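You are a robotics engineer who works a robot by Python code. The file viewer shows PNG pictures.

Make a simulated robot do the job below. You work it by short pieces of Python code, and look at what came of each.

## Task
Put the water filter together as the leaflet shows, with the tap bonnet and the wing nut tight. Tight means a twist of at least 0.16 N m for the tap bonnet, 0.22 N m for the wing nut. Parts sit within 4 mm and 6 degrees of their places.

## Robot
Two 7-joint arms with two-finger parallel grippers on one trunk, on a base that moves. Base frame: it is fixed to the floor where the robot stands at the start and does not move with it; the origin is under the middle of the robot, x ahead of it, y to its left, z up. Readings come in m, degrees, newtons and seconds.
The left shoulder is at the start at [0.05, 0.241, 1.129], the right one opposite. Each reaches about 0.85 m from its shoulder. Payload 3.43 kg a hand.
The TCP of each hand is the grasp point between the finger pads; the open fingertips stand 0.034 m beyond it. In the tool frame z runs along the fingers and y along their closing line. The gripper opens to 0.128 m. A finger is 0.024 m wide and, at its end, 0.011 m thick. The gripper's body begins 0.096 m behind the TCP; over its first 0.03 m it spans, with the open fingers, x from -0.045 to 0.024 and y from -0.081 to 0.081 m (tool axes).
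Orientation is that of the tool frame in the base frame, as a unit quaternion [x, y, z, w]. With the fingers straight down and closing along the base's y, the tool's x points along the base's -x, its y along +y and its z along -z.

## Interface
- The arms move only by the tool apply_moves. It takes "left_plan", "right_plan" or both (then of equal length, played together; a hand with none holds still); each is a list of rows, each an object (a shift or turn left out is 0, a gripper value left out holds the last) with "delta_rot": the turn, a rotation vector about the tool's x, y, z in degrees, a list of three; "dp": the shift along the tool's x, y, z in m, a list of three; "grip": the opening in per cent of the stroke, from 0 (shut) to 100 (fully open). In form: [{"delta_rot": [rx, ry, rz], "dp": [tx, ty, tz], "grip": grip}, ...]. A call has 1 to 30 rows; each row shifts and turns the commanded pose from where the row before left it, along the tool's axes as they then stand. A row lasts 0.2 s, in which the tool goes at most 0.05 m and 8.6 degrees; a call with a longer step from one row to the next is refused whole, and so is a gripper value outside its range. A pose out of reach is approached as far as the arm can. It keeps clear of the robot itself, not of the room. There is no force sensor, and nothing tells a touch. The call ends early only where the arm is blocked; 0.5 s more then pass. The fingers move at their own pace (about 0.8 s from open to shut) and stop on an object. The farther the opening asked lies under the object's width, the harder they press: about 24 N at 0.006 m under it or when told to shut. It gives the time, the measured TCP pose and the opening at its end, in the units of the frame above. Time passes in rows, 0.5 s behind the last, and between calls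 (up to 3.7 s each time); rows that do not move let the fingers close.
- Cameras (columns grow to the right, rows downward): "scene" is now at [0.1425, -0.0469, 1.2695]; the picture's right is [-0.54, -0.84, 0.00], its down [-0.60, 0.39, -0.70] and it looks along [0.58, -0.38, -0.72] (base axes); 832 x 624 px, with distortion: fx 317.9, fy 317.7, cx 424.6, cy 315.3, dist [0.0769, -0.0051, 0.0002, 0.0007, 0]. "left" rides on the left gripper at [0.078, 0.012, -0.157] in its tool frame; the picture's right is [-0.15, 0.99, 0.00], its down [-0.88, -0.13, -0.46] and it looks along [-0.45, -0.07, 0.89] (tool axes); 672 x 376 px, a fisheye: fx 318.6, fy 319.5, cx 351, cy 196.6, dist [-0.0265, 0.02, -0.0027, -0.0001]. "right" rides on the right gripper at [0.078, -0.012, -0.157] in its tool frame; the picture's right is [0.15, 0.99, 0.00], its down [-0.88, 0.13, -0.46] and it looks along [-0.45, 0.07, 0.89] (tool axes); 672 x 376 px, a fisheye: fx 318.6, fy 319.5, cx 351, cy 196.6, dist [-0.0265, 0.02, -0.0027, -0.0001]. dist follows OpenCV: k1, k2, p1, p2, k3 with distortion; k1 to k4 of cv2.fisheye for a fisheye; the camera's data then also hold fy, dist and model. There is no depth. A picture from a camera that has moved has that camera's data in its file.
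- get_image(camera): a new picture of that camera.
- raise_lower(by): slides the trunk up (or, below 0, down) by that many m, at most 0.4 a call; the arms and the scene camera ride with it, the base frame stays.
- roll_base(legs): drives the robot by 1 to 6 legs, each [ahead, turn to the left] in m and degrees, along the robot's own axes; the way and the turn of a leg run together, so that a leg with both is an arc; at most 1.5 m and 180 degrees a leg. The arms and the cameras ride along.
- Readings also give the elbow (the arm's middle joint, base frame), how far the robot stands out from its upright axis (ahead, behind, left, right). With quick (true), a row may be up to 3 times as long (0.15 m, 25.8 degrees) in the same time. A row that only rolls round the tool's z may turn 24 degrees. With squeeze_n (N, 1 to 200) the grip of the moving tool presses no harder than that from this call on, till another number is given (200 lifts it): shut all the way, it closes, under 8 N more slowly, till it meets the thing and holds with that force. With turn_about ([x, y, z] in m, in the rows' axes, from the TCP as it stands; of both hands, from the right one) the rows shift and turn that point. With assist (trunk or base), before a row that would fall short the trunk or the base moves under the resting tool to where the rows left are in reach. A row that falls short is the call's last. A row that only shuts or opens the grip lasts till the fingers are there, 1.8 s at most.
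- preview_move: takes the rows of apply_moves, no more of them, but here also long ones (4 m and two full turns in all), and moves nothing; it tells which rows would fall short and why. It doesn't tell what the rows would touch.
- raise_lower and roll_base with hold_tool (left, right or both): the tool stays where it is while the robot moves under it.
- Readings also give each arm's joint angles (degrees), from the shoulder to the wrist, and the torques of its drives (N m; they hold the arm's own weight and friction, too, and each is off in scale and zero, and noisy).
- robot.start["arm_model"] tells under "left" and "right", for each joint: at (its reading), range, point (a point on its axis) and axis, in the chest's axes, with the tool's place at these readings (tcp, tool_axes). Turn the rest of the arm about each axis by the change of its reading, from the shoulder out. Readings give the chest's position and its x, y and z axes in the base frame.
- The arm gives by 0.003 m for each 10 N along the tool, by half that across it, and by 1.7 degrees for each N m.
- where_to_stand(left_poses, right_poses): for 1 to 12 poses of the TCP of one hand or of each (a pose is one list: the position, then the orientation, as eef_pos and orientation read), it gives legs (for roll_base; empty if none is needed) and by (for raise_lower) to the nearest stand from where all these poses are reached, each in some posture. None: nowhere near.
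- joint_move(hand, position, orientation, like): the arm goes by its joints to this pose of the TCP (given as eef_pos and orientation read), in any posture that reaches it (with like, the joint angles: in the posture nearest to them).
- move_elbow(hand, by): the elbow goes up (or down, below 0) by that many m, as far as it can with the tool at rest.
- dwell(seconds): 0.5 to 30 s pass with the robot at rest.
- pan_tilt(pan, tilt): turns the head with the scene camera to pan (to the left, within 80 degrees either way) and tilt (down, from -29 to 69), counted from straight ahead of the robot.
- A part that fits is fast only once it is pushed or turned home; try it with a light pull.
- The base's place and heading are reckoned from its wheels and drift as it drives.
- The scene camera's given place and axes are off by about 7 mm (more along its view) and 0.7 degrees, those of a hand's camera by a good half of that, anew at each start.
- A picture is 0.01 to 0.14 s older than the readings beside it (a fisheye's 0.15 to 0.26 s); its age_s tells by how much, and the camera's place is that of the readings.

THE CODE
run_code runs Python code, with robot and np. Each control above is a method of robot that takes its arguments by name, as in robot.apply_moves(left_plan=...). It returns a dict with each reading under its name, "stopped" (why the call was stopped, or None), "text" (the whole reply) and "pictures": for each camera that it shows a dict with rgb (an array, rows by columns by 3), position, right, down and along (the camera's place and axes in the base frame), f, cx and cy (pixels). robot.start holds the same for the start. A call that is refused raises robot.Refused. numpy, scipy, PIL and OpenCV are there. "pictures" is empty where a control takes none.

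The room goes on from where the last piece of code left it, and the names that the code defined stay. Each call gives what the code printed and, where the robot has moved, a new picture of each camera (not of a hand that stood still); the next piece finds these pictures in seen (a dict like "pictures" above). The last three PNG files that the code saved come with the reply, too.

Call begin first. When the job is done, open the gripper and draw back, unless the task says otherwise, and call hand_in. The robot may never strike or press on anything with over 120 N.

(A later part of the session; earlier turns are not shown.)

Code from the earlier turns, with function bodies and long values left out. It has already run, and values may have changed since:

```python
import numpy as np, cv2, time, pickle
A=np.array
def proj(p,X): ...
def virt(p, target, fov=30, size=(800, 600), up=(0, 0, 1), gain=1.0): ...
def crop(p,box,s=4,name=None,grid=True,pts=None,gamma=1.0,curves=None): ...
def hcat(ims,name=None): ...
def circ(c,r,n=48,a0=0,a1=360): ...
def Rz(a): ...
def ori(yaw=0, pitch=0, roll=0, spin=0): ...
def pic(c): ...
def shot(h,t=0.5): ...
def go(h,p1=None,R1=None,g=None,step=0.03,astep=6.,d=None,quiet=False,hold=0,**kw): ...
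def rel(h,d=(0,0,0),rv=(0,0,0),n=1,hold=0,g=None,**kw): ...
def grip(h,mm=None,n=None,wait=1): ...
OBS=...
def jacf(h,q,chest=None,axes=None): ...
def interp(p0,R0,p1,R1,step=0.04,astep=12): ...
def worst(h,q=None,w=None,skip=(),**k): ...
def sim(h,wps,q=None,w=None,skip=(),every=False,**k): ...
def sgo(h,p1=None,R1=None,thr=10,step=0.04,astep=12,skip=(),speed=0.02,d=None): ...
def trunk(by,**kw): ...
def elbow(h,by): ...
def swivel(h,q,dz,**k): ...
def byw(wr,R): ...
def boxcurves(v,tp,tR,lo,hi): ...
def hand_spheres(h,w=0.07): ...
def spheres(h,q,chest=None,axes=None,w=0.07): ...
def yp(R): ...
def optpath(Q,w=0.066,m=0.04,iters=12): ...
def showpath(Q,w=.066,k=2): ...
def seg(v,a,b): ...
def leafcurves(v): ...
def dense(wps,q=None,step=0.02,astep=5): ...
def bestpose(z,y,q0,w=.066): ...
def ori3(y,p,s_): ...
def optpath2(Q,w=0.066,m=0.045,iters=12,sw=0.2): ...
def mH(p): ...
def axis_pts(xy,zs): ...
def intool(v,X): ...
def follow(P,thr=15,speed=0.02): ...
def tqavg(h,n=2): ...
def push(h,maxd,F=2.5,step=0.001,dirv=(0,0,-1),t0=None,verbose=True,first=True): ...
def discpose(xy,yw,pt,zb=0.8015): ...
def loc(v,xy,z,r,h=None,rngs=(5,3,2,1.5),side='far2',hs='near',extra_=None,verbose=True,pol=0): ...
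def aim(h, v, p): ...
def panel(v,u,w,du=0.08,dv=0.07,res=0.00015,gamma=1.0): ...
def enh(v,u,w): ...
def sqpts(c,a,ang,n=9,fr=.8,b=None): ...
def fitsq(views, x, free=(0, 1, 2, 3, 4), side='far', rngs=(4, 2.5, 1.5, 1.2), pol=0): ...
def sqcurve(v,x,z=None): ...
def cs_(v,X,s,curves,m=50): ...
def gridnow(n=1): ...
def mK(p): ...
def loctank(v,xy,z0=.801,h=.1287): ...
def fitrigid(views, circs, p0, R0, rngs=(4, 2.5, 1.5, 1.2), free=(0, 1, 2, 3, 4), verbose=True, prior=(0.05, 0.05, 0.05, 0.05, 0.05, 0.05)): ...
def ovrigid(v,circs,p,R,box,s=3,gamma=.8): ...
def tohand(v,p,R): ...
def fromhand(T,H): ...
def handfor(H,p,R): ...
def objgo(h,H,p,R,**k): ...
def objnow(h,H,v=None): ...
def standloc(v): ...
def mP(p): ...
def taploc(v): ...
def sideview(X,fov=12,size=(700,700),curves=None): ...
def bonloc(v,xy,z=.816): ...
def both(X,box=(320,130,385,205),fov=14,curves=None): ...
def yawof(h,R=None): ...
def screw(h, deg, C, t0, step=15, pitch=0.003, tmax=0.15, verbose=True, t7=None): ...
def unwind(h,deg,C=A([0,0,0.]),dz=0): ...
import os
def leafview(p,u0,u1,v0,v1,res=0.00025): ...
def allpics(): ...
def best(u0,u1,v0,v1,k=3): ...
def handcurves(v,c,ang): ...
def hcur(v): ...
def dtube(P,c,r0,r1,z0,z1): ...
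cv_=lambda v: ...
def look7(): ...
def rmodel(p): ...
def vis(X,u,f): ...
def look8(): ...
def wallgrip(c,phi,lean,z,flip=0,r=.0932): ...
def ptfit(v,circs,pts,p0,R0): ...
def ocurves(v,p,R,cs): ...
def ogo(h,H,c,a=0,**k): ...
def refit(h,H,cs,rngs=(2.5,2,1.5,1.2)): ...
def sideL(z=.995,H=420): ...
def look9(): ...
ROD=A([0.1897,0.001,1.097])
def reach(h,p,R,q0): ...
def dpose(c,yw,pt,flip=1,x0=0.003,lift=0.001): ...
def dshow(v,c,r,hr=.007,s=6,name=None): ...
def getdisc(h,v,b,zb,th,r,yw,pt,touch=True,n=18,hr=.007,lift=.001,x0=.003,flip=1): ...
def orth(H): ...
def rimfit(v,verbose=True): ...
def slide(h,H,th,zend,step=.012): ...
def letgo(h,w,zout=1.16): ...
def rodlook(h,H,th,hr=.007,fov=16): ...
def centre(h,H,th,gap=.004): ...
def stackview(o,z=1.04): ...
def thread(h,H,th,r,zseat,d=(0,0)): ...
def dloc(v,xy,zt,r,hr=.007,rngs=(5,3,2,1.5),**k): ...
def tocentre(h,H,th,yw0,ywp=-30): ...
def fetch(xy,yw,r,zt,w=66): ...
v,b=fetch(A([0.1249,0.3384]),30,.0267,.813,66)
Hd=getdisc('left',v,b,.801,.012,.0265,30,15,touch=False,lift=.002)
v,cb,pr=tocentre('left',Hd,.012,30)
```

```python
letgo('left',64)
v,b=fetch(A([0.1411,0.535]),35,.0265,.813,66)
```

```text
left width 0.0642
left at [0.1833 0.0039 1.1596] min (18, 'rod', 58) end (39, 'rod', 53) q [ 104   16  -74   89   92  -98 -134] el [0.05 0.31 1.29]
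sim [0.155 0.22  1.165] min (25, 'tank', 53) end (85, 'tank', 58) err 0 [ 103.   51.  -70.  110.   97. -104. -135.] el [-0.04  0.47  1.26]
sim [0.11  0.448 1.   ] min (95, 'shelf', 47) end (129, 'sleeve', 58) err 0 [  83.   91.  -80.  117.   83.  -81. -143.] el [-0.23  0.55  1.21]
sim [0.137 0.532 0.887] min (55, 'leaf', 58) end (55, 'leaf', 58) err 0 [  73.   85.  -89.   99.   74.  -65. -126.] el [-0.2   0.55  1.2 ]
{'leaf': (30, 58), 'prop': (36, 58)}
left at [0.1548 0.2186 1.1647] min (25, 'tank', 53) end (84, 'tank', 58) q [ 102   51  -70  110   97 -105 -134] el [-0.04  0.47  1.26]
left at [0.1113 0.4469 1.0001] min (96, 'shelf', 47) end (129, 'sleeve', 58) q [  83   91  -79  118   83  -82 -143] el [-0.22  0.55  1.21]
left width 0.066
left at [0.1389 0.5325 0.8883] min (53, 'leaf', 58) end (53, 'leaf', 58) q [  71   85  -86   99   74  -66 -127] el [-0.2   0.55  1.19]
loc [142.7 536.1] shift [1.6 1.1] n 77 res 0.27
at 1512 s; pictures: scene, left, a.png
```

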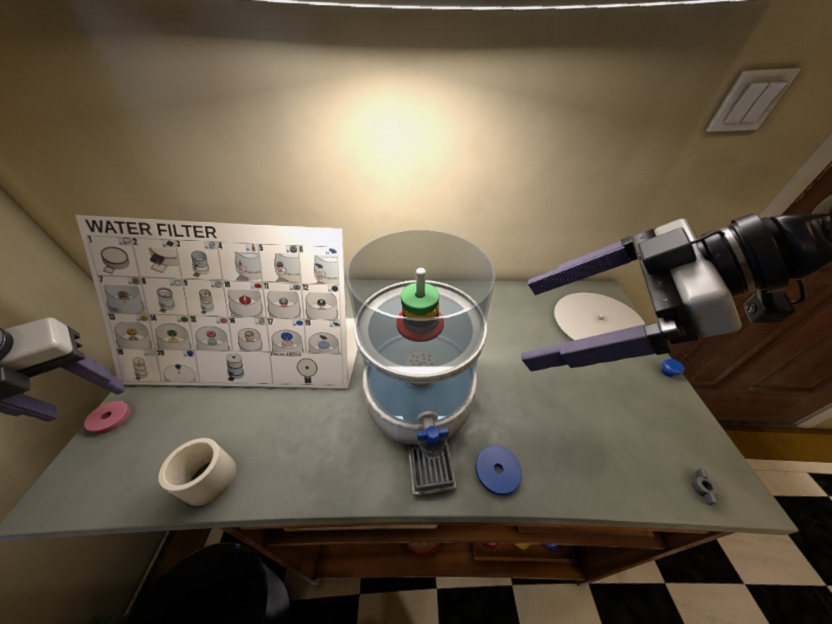

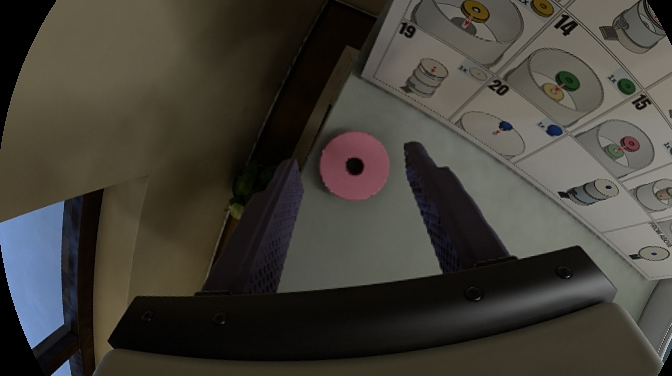

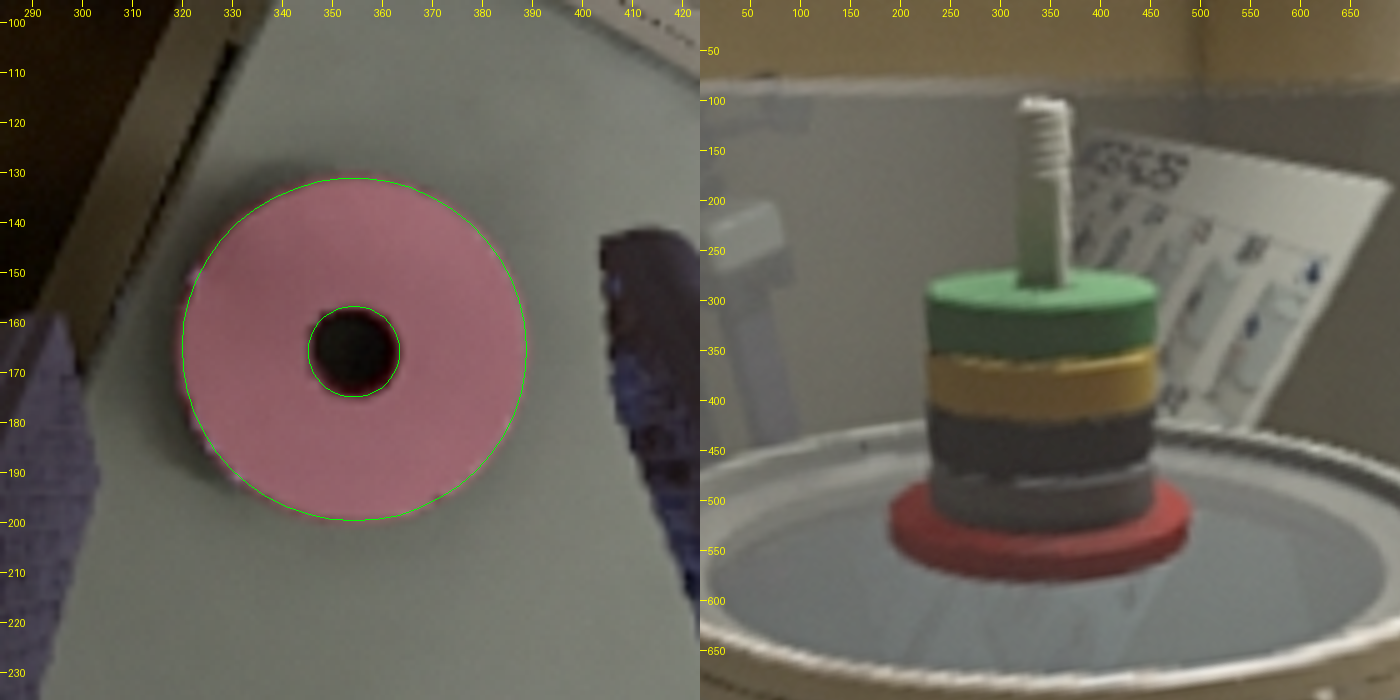

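```python
Hd=getdisc('left',v,b,.801,.012,.0267,35,15,touch=False,lift=.002)
os.rename('a.png','b.png')
go('left',d=(-.01,-.01,.05),step=.01)
v,cb,pr=tocentre('left',Hd,.012,35)
```

```text
left at [0.1378 0.5319 0.8495] err [0.4 0.  0.5] [-0.2  0.1  0.1] w 0.066 q [  67   83  -89   96   72  -60 -125]
loc [141.6 535.7] shift [-1.2 -0.5] n 77 res 0.34
left at [0.1388 0.5312 0.8374] err [ 1.  -0.4 -1.9] [0.4 0.2 0. ] w 0.066 q [  66   82  -89   96   70  -59 -124]
left width 0.053
loc [142.9 533.8] shift [ 1.3 -1.9] n 63 res 0.21
in tool [-1.9  0.7 25.5]
left at [0.1397 0.5323 0.8637] err [ 1.9  0.7 -0.6] [0.4 0.2 0. ] w 0.053 q [  68   84  -87   98   72  -63 -125]
left at [0.1284 0.5229 0.9132] err [ 0.   1.1 -0.9] [0.2 0.1 0. ] w 0.053 q [  71   88  -83  104   74  -70 -125]
sim [0.105 0.36  1.025] min (86, 'leaf', 58) end (131, 'sleeve', 58) err 0 [  83.   82.  -73.  127.   83.  -90. -126.] el [-0.18  0.55  1.2 ]
sim [0.155 0.222 1.165] min (91, 'tank', 58) end (91, 'tank', 58) err 0 [ 100.   50.  -66.  109.   96. -107. -137.] el [-0.03  0.47  1.25]
sim [0.186 0.003 1.165] min (28, 'tank', 53) end (39, 'rod', 58) err 0 [ 102.   14.  -71.   88.   90. -102. -135.] el [0.06 0.3  1.28]
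sim [0.186 0.003 1.15 ] min (26, 'rod', 58) end (26, 'rod', 58) err 0 [ 101.   15.  -72.   90.   89. -100. -135.] el [0.06 0.3  1.27]
left at [0.1052 0.3594 1.0237] min (95, 'leaf', 58) end (131, 'sleeve', 58) q [  80   82  -70  127   83  -90 -126] el [-0.18  0.55  1.2 ]
left at [0.1558 0.2211 1.1658] min (92, 'tank', 58) end (92, 'tank', 58) q [ 101   51  -68  110   97 -105 -137] el [-0.04  0.47  1.26]
left at [0.1875 0.0044 1.1648] min (30, 'tank', 53) end (39, 'rod', 58) q [ 104   15  -74   88   92 -100 -135] el [0.05 0.3  1.29]
left at [0.1868 0.0026 1.1506] min (26, 'rod', 58) end (26, 'rod', 58) q [ 102   15  -74   90   91  -98 -135] el [0.06 0.31 1.28]
e [-2.8  3.1 -9.8] e [-0.1 -0.3 -0. ] rim - underside [-0.  -0.1 -0.9]
at 1537 s; pictures: scene, left, b.png, a.png
```

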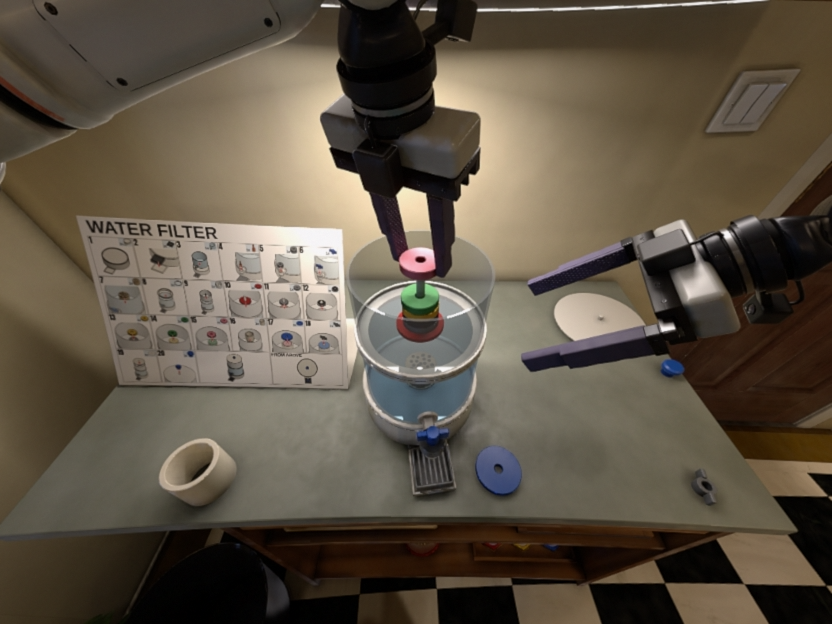

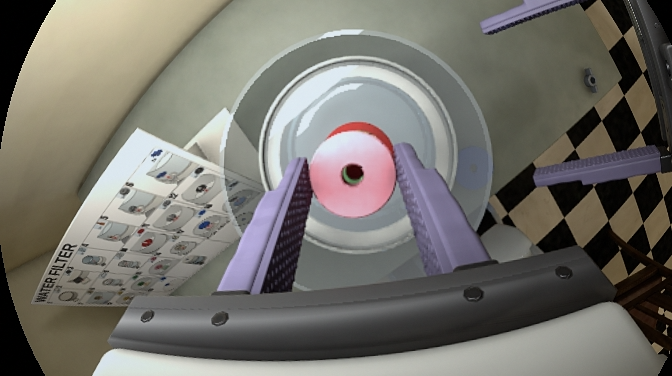

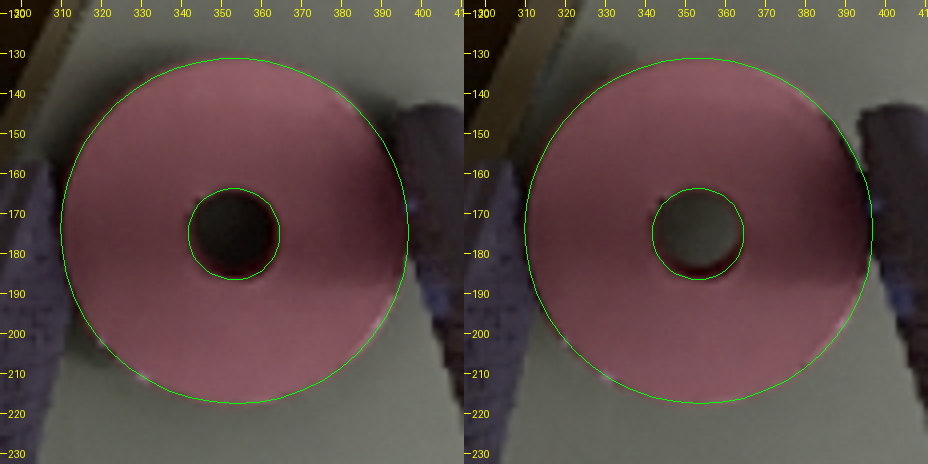

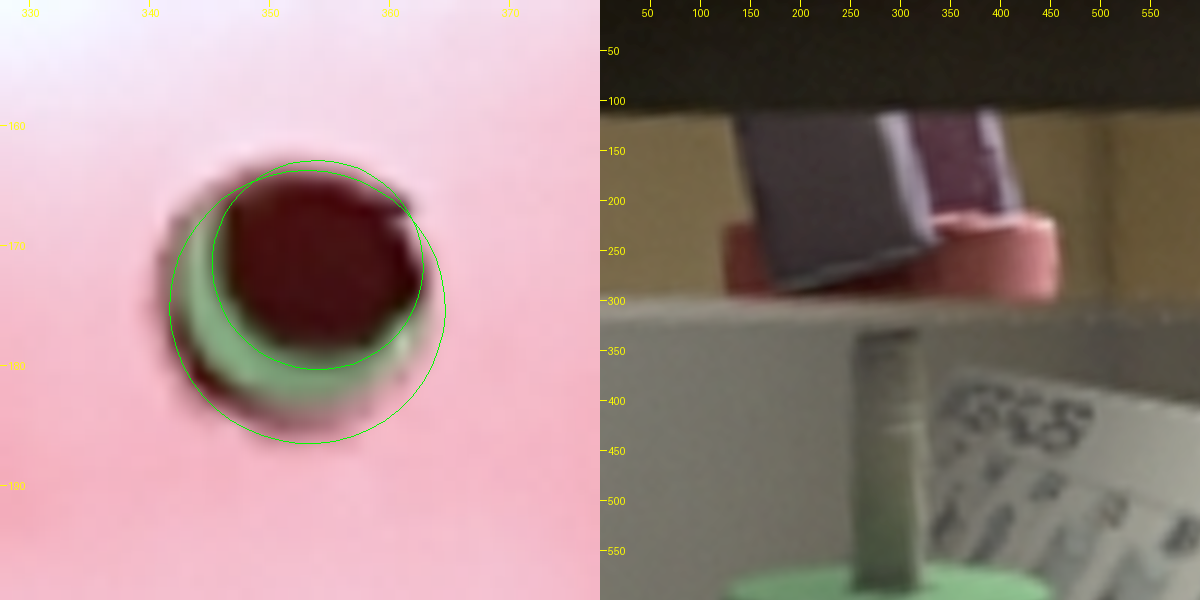

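```python
ok=thread('left',Hd,.012,.0267,1.0555,d=(.0002,-.0006))
```

```text
push False 1134.5:1134.1/[-0.   0.3  1. ] 1133.5:1134.5/[ 0.2  0.3 -0.1] 1132.5:1134.0/[-1.   1.8 -1.1] 1131.5:1131.6/[-0.5  2.  -0.7] 1130.5:1129.4/[-0.8  2.2 -1.1] 1129.5:1128.9/[-0.8  2.6 -0.1] 1128.5:1128.5/[-0.6  2.5 -1.2]
z 1090.2 e [ 0.4 -0.7] df [ 1.8 -1.6  1.5] | z 1078.5 e [-0.3 -0.4] df [-0.7 -0.6 -1.2] | z 1067.6 e [-0.1 -0.5] df [ 0.5 -0.5 -0.1] | 
push True 1096.4:1095.7/[-0.2  0.   0.4] 1095.4:1094.9/[0.1 0.1 0. ] 1094.4:1094.8/[-0.1  0.2 -0.3] 1093.4:1093.9/[-0.3 -0.6 -1.4] 1092.4:1093.9/[-0.6 -0.2 -3.6]
underside [0.1868 0.002  1.056 ] seat 1.0555 (12, 'rod', 58)
at 1554 s; pictures: scene, left, a.png
```

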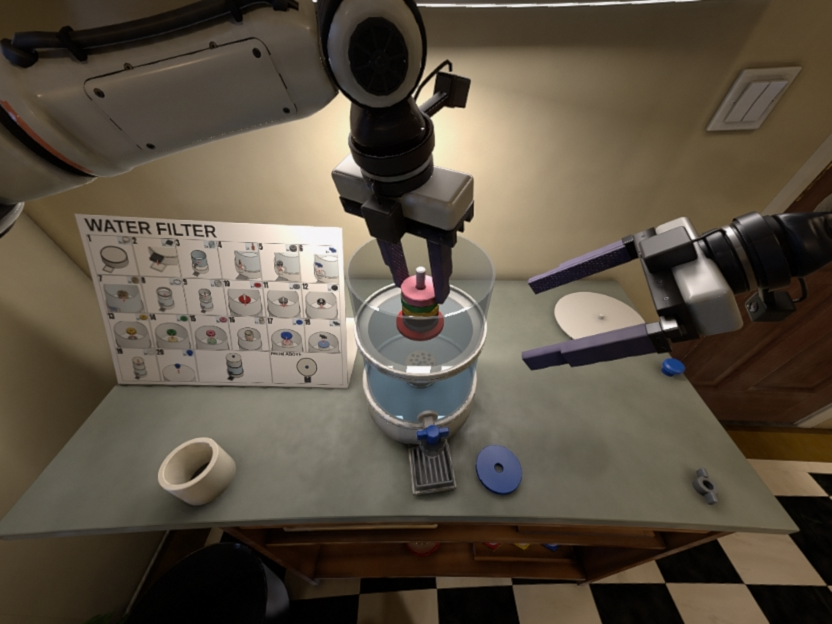

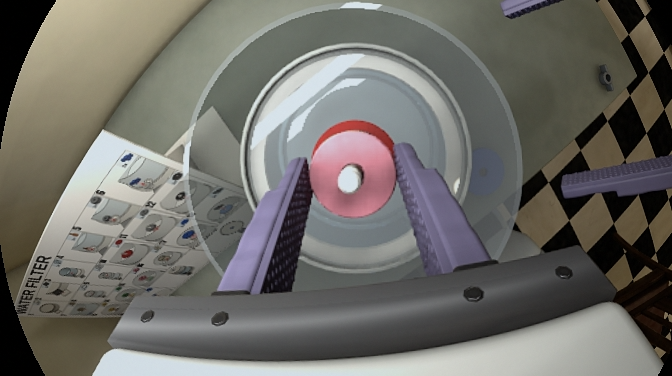

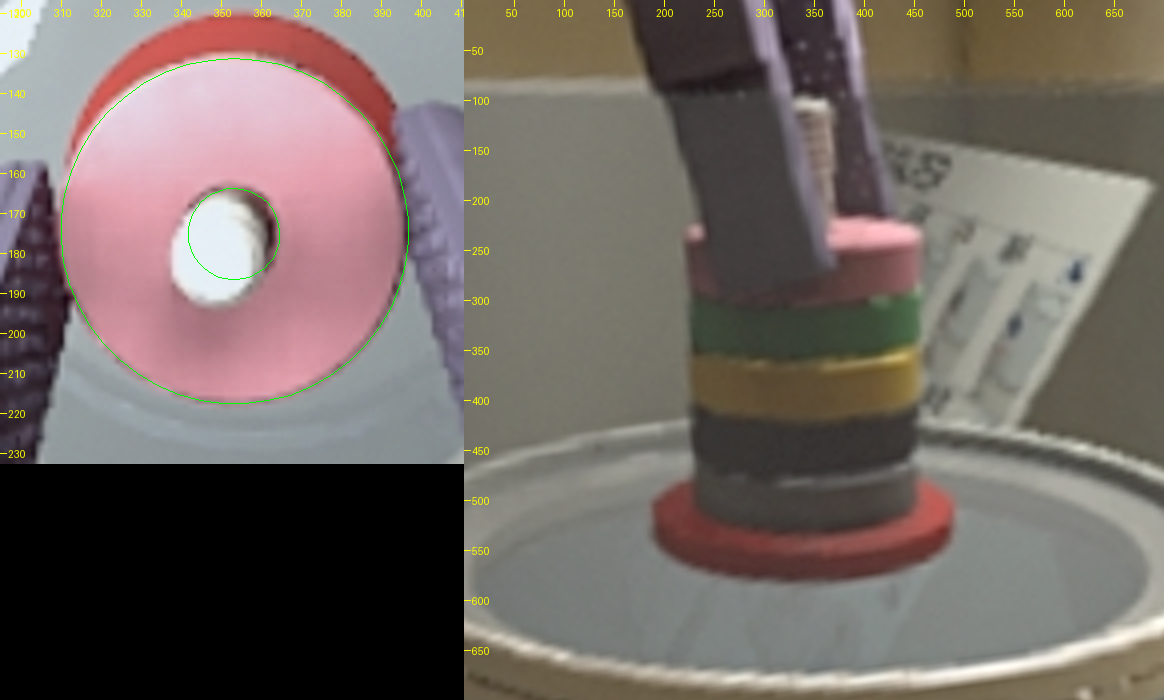

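```python
letgo('left',64)
SLV=A([0.038,0.324]); p,R=dpose((SLV[0],SLV[1],.801),20,12,x0=-.002,lift=.018)
WL=[((.155,.22,1.165),ori(-15,15,0,180)),((.08,.32,1.0),ori(10,12,0,180)),(p+[0,0,.065],R),(p,R)]
q=sim('left',WL,skip=('sleeve',),w=.084); print(p)
Hs=(R.T@(A([SLV[0],SLV[1],.801])-p),R.T)
sim('left',[handfor(Hs,c,Rz(a)) for c,a in[((.08,.33,.95),-10),((.16,.22,1.12),-40),((ROD[0],ROD[1],1.12),-50),((ROD[0],ROD[1],1.0054),-50)]],q=q,skip=('sleeve','floor'),w=.07)
stackview('right').save('a.png')
```

```text
left width 0.064
left at [0.1814 0.0049 1.16  ] min (20, 'rod', 58) end (38, 'rod', 53) q [ 104   16  -74   90   92  -99 -134] el [0.05 0.3  1.28]
sim [0.155 0.22  1.165] min (24, 'tank', 53) end (77, 'tank', 58) err 0 [ 103.   50.  -69.  109.   97. -105. -135.] el [-0.04  0.47  1.26]
sim [0.08 0.32 1.  ] min (80, 'tank', 58) end (167, 'leaf', 58) err 0 [  85.   78.  -78.  132.   83.  -90. -116.] el [-0.16  0.54  1.2 ]
sim [0.03  0.321 0.919] min (164, 'leaf', 58) end (164, 'leaf', 58) err 0 [  74.   83.  -87.  141.   66.  -81. -100.] el [-0.19  0.55  1.19]
sim [0.03  0.321 0.854] min (139, 'leaf', 58) end (139, 'leaf', 58) err 0 [ 66.  80. -94. 137.  54. -73. -96.] el [-0.17  0.54  1.17]
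[0.0303 0.3212 0.8538]
sim [0.072 0.329 1.003] min (142, 'leaf', 58) end (177, 'leaf', 58) err 0 [  85.   81.  -78.  133.   84.  -90. -118.] el [-0.17  0.55  1.2 ]
sim [0.152 0.223 1.173] min (88, 'shelf', 47) end (88, 'shelf', 47) err 0 [ 104.   49.  -69.  106.  100. -108. -141.] el [-0.03  0.47  1.26]
sim [0.183 0.004 1.173] min (35, 'tank', 53) end (50, 'rod', 53) err 0 [ 105.   13.  -73.   84.   95. -103. -137.] el [0.05 0.29 1.29]
sim [0.183 0.004 1.058] min (21, 'rod', 58) end (21, 'rod', 58) err 0 [  94.   17.  -80.   94.   86.  -93. -133.] el [0.06 0.31 1.23]
at 1558 s; pictures: scene, left, a.png
```

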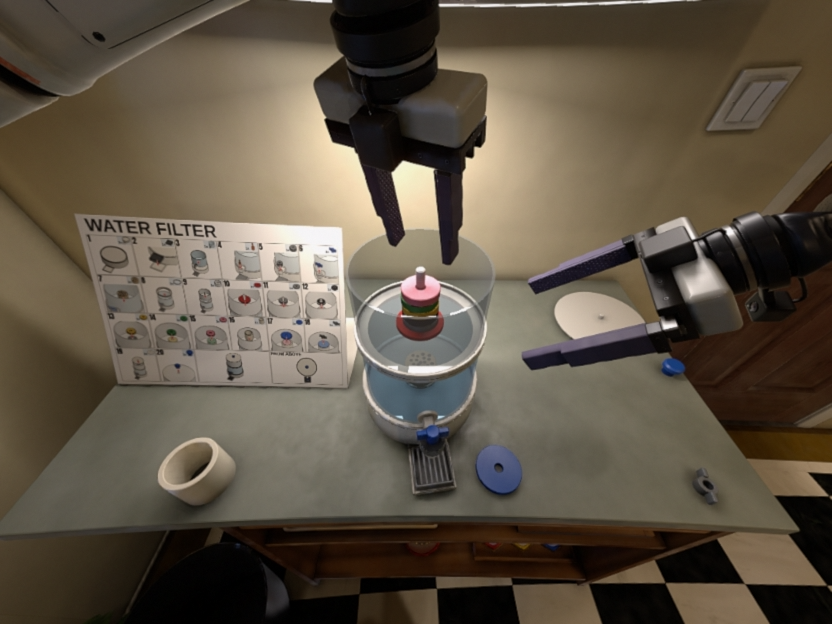

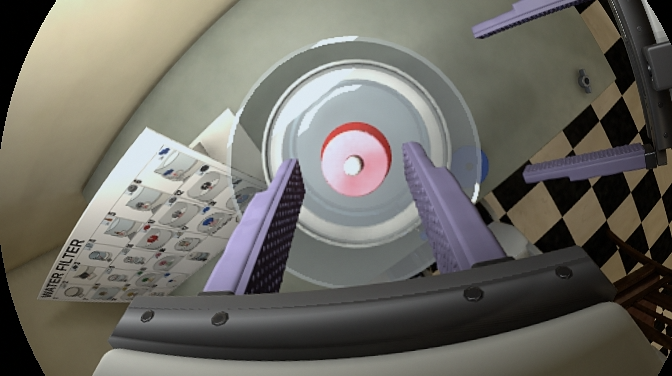

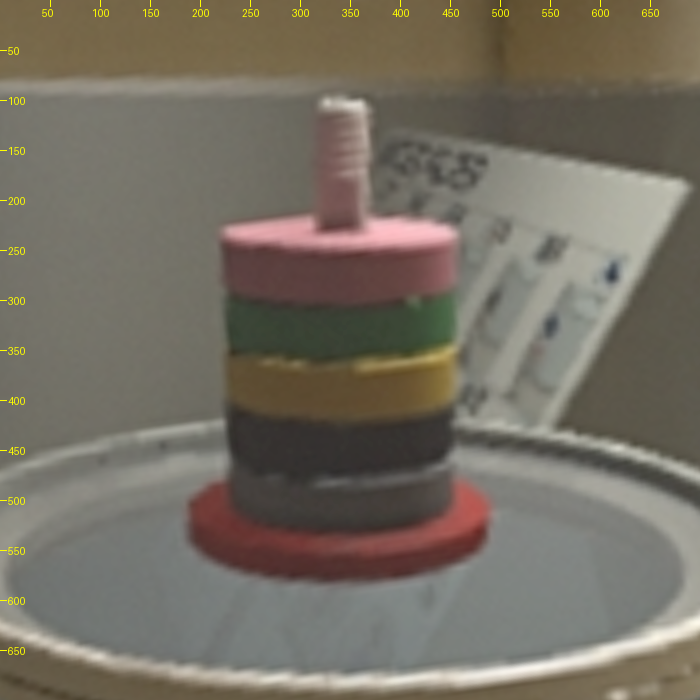

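```python
p,R=dpose((SLV[0],SLV[1],.801),20,12,x0=.003,lift=.018)
WL=[((.155,.22,1.165),ori(-15,15,0,180)),((.08,.32,1.0),ori(10,12,0,180)),(p+[0,0,.068],R)]
for i,(a,b) in enumerate(WL):
    sgo('left',a,b,speed=.03)
    if i==1: grip('left',86)
v=shot('left')
SCI=[((0,0,.0645),.0347,'all',1),((0,0,.0645),.028,'all',-1)]
ps,_=fitrigid([v],SCI,(SLV[0],SLV[1],.801),np.eye(3),free=(0,1))
cs_(v,ps+[0,0,.05],6,ocurves(v,ps,np.eye(3),SCI+[((0,0,0),.028)]),m=72).save('a.png')
```

```text
left at [0.158  0.2218 1.1661] min (25, 'tank', 53) end (86, 'tank', 58) q [ 102   50  -69  108   97 -106 -135] el [-0.03  0.47  1.26]
left at [0.081  0.3184 0.9998] min (95, 'tank', 58) end (100, 'sleeve', 53) q [  83   78  -77  132   82  -90 -116] el [-0.16  0.54  1.2 ]
left width 0.086
left at [0.0354 0.3236 0.9208] min (23, 'sleeve', 58) end (23, 'sleeve', 58) q [  71   83  -85  140   67  -81 -101] el [-0.19  0.55  1.19]
rigid p [ 39.1 325.  801. ] axis [0. 0.] dx [1.1 1.  0.  0.  0.  0. ] sd [0.04 0.04] {0: (52, 0.19), 1: (42, 0.15)}
at 1571 s; pictures: scene, left, a.png
```

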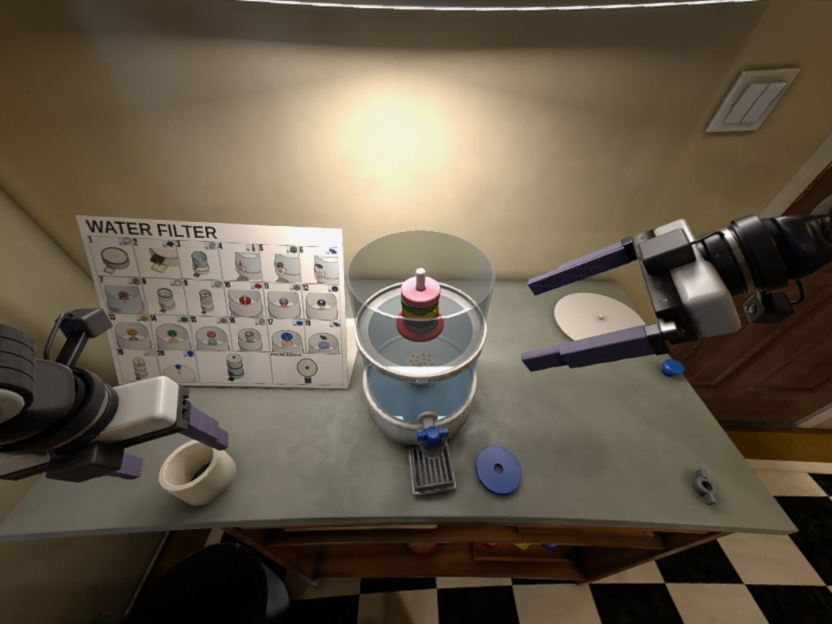

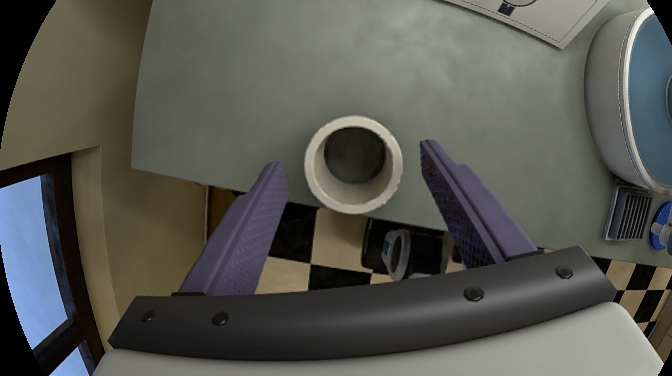

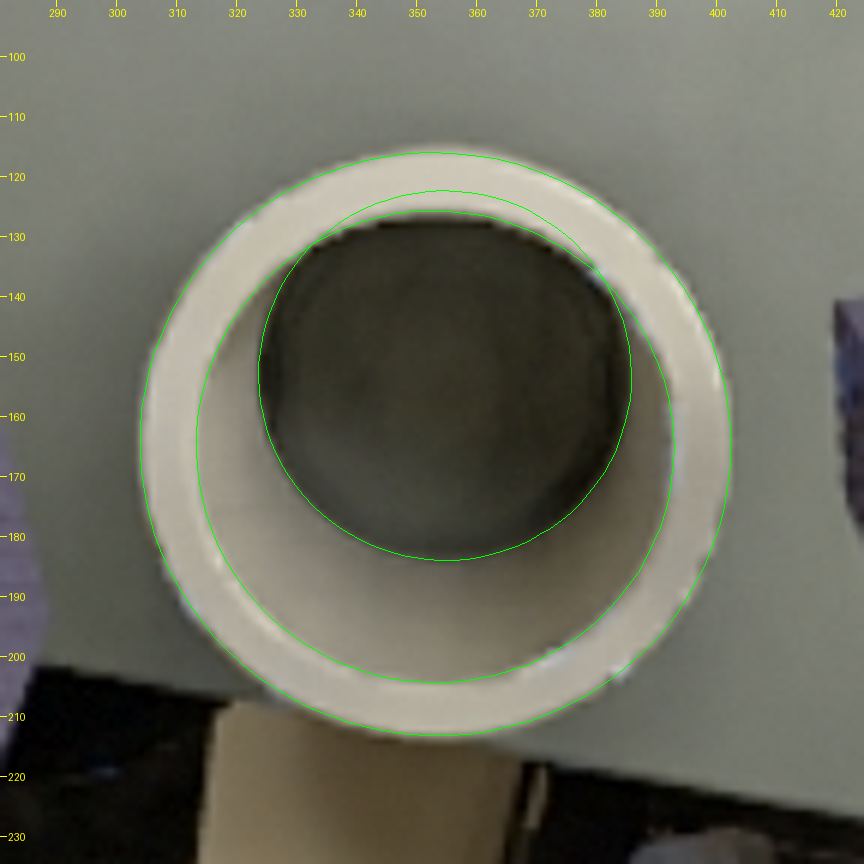

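```python
del OBS['sleeve']
p,R=dpose((ps[0],ps[1],.801),20,12,x0=.003,lift=.018)
go('left',aim('left',v,p+[0,0,.015]),R,step=.01,hold=1)
v=shot('left'); ps,_=fitrigid([v],SCI,ps,np.eye(3),free=(0,1)); p,R=dpose((ps[0],ps[1],.801),20,12,x0=.003,lift=.018)
go('left',aim('left',v,p),R,step=.006,hold=1)
grip('left',0,n=18)
SC3=SCI+[((0,0,0),.028,'far2',-1)]
v=shot('left'); ps,Rs=fitrigid([v],SC3,ps,np.eye(3),free=(0,1,2)); Hs=orth(tohand(v,ps,Rs))
go('left',d=(0,0,.03),step=.006,hold=1)
v,ps,Rs,H2=refit('left',Hs,SC3)
cs_(v,ps+Rs@[0,0,.05],5,ocurves(v,ps,Rs,SC3),m=85).save('b.png')
for c,a in[((.08,.33,.95),-10),((.16,.22,1.122),-40),((ROD[0]-.002,ROD[1]+.002,1.122),-50),((ROD[0]-.002,ROD[1]+.002,1.11),-50)]: ogo('left',Hs,c,a,speed=.025)
def slook():
    v,ps,Rs=objnow('left',Hs); pr=rimfit(v,False); print('rim - bottom',((pr-ps)*1000).round(1),np.degrees(Rs[:2,2]).round(2))
    vo=pic('right'); q=virt(vo,(ROD[0],ROD[1],1.075),18,(700,700))
    hcat([cs_(v,ps+Rs@[0,0,.03],5,ocurves(v,ps,Rs,SC3[2:])+[proj(v,circ((ps[0],ps[1],1.0685),.0267))],m=70),crop(q,(0,0,700,700),1,gamma=.8)],'a.png'); return v,ps,pr
v,ps,pr=slook()
```

```text
left at [0.037  0.3252 0.8701] err [ 1.1  1.7 -0. ] [-0.   0.3  0.2] w 0.086 q [ 65  81 -89 136  57 -75 -98]
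rigid p [ 38.8 324.9 801. ] axis [0. 0.] dx [-0.3 -0.1  0.   0.   0.   0. ] sd [0.04 0.04] {0: (51, 0.26), 1: (42, 0.21)}
left at [0.0357 0.3246 0.8556] err [-0.5  2.4  0.8] [0.  0.2 0.2] w 0.086 q [ 63  80 -90 136  54 -73 -98]
left width 0.0693
rigid p [ 39.3 325.3 801.2] axis [0. 0.] dx [0.5 0.5 0.2 0.  0.  0. ] sd [0.07 0.04 0.17] {0: (38, 0.43), 1: (37, 0.17), 2: (24, 0.2)}
left at [0.0339 0.3234 0.886 ] err [-2.2  0.5  1. ] [-0.1  0.1 -0. ] w 0.0693 q [ 66  82 -87 138  60 -77 -99]
rigid p [ 38.  324.7 829.9] axis [ 0.01 -0.14] dx [0.1 0.1 0.4 0.3 0.1 0. ] sd [0.09 0.08 0.15 0.08 0.08] {0: (37, 0.23), 1: (37, 0.22), 2: (20, 0.13)}
creep mm [ 0.2 -0.1 -0.3] deg 0.58 w 0.0693
left at [0.0749 0.3292 1.0038] min (152, 'leaf', 58) end (174, 'leaf', 58) q [  73   80  -66  133   82  -92 -118] el [-0.17  0.55  1.2 ]
left at [0.1549 0.2204 1.1773] min (84, 'shelf', 47) end (84, 'shelf', 47) q [ 106   49  -72  105  100 -107 -141] el [-0.03  0.46  1.27]
left at [0.184  0.0051 1.1753] min (38, 'tank', 53) end (53, 'rod', 58) q [ 110   14  -79   84   99  -98 -137] el [0.05 0.3  1.31]
left at [0.1856 0.0053 1.1635] min (41, 'rod', 58) end (41, 'rod', 58) q [ 108   14  -80   85   98  -97 -137] el [0.05 0.3  1.31]
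rim - bottom [-1.2 -0.  -6.1] [-0.1   0.01]
at 1594 s; pictures: scene, left, b.png, a.png
```

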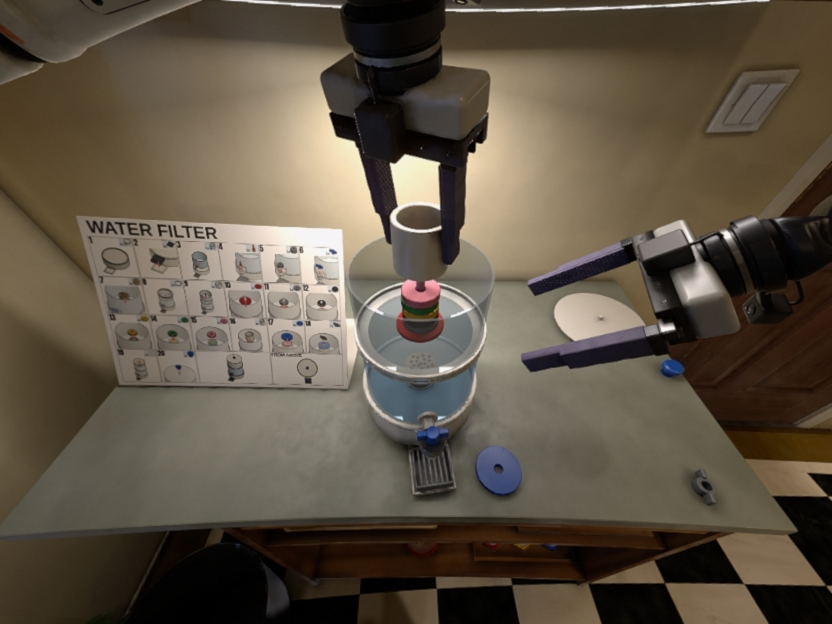

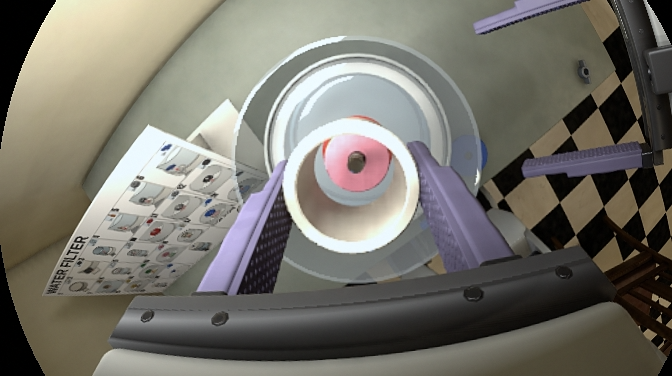

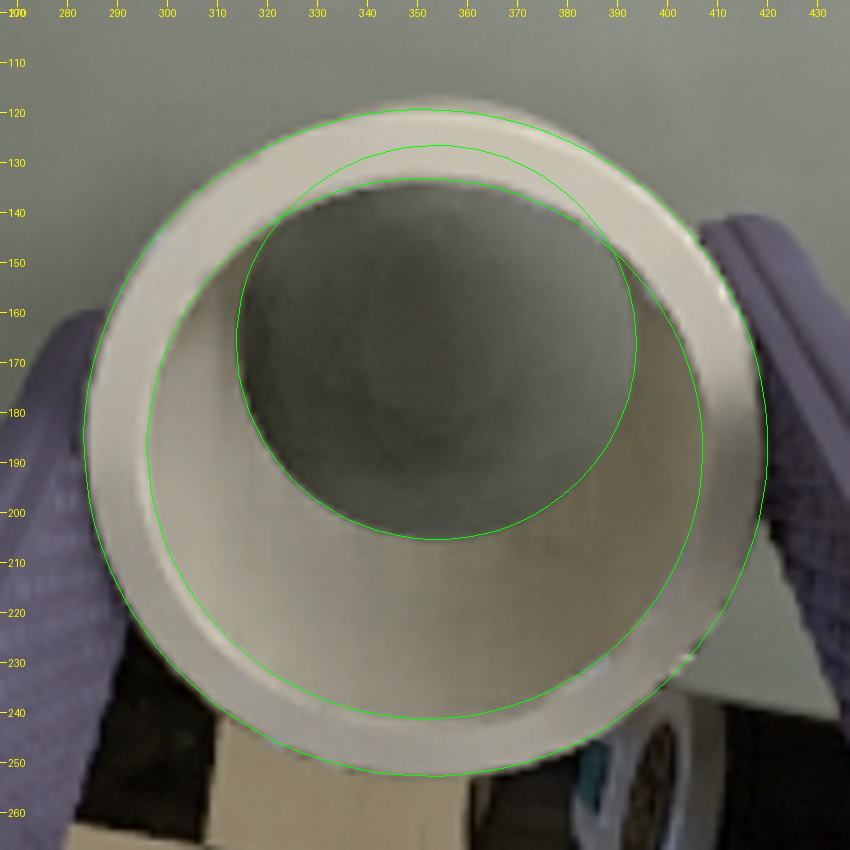

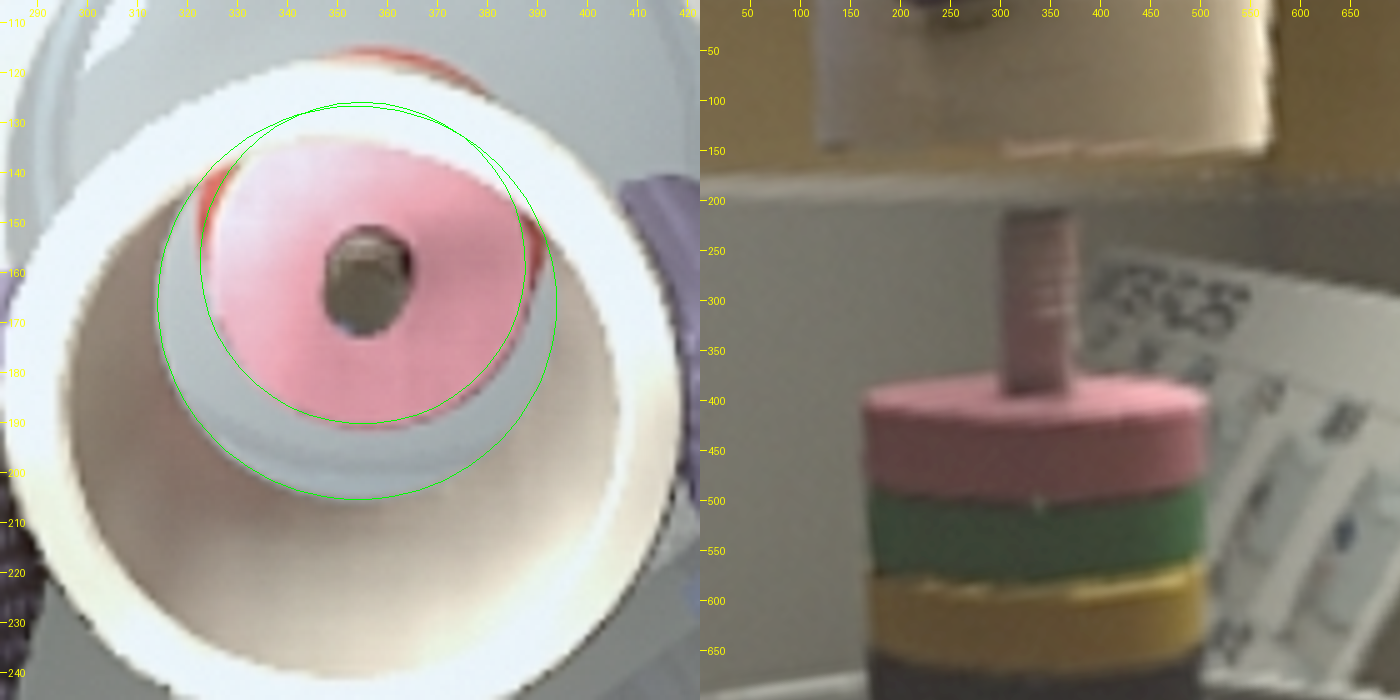

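```python
rel('left',(-.0012,-.0004,-.034),n=6,hold=1,free=False)
v,ps,pr=slook()
```

```text
rim - bottom [-0.5  1.2 26.3] [-0.19  0.05]
at 1596 s; pictures: scene, left, a.png
```

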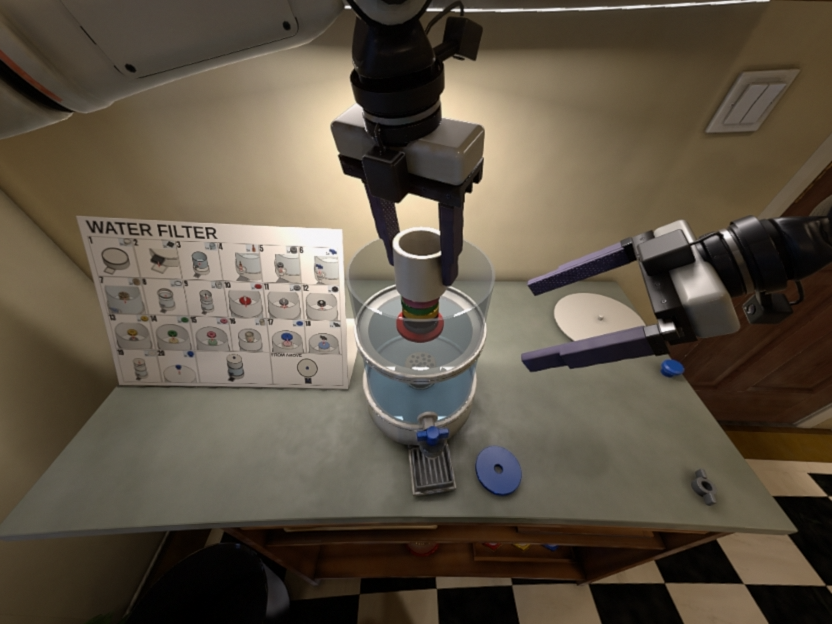

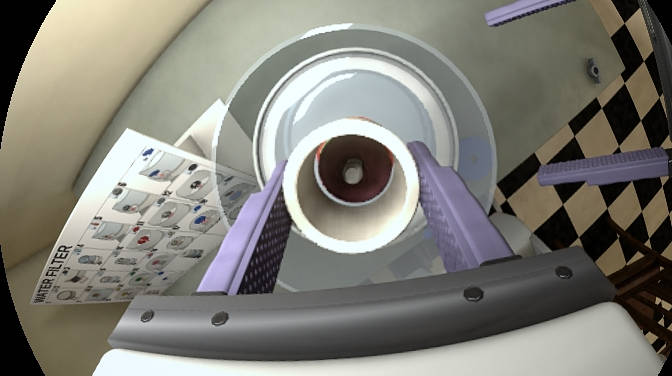

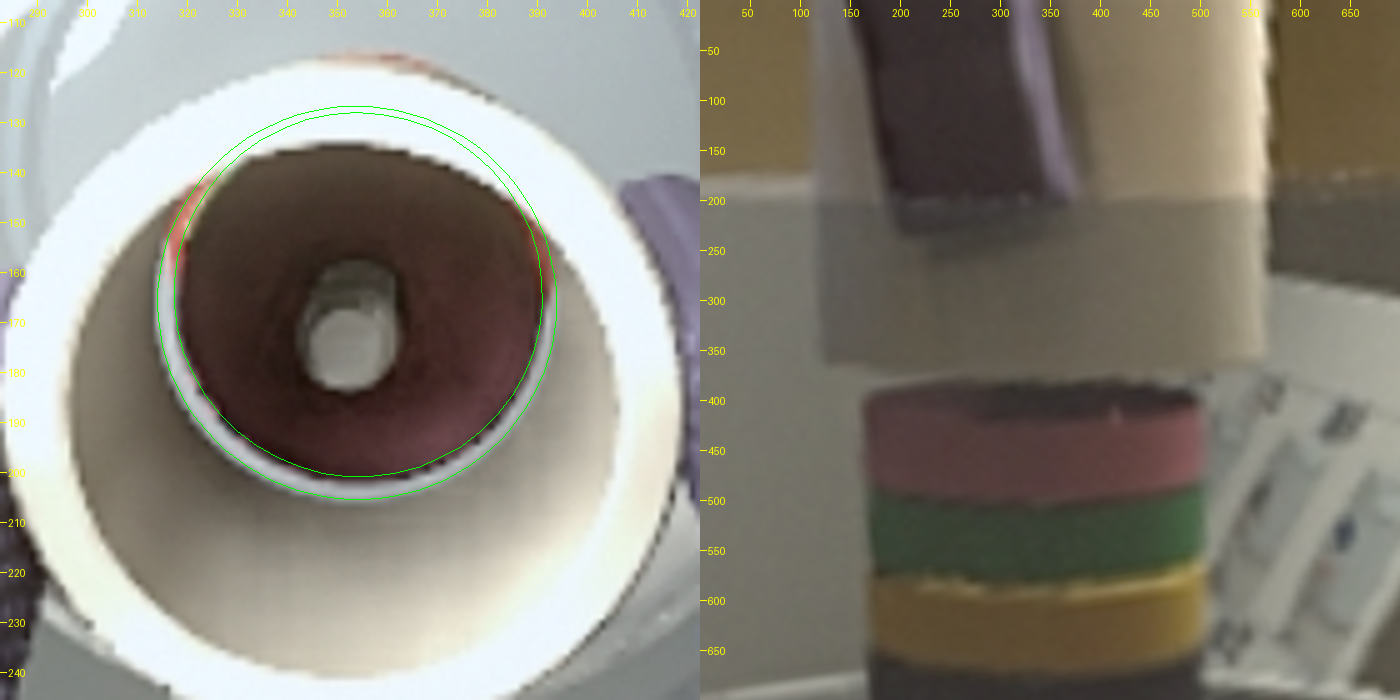

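```python
rel('left',(-.0007,.0003,0),free=False)
for i in range(4):
    hit=push('left',.0155 if i<3 else .024,F=2.2,step=.0015)
    v,ps,Rs=objnow('left',Hs); pr=rimfit(v,False); e=pr-ps; print('bottom',ps[2].round(4),'e',(e*1000).round(1))
    if hit: break
    rel('left',(np.clip(e[0]*.5,-.0006,.0006),np.clip((e[1]-.0005)*.5,-.0006,.0006),0),free=False)
hcat([cs_(v,ps+Rs@[0,0,.03],5,None,m=70),stackview('right')],'a.png')
```

```text
push False 1123.0:1123.8/[ 0.2 -0.3 -0.6] 1121.5:1121.3/[ 0.2 -0.2  0.3] 1120.0:1119.6/[ 0.2 -0.1 -0.4] 1118.5:1117.5/[ 0.2 -0.2 -0. ] 1117.0:1116.5/[ 0.2 -0.5 -0.3] 1115.5:1115.3/[-0.  -0.4  0.1] 1114.0:1114.3/[ 0.1 -0.1 -0.4]
bottom 1.0596 e [-0.5  1.3 42.8]
push False 1107.0:1106.9/[-0.3 -0.6  0.1] 1105.5:1104.5/[-0.2 -0.4 -0.2] 1104.0:1102.8/[ 0.1 -0.5 -0.9] 1102.5:1102.0/[-0.2 -0.4 -0.2] 1101.0:1101.5/[-0.  -0.5 -1.1] 1099.5:1100.4/[-0.7 -0.3  0.1] 1098.0:1098.4/[-0.6 -0.3  0.6]
bottom 1.0431 e [ 0.2  0.2 58. ]
push False 1091.0:1089.3/[ 0.2 -0.1 -0.4] 1089.5:1087.6/[ 0.4 -0.3 -0.9] 1088.0:1086.4/[-0.1 -0.1 -0.8] 1086.5:1085.5/[ 0.1 -0.1 -0.9] 1085.0:1085.5/[-0.5 -0.2 -0.1] 1083.5:1082.6/[-0.2  0.1  0.3] 1082.0:1081.0/[-0.2 -0.5 -1.2]
bottom 1.0261 e [-0.3 -0.  76. ]
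push True 1067.5:1066.0/[-0.  -0.5 -0.3] 1066.0:1065.3/[-0.2 -0.4  0.3] 1064.5:1061.4/[-0.3 -0.2  0.5] 1063.0:1061.0/[ 0.1 -0.3 -0.7] 1061.5:1059.9/[-0.   0.1  0.5] 1060.0:1059.9/[-0.4  1.6 -0.3] 1058.5:1059.8/[-1.   0.4 -3.1]
bottom 1.0053 e [-0.9  1.6 97.2]
at 1630 s; pictures: scene, left, a.png
```

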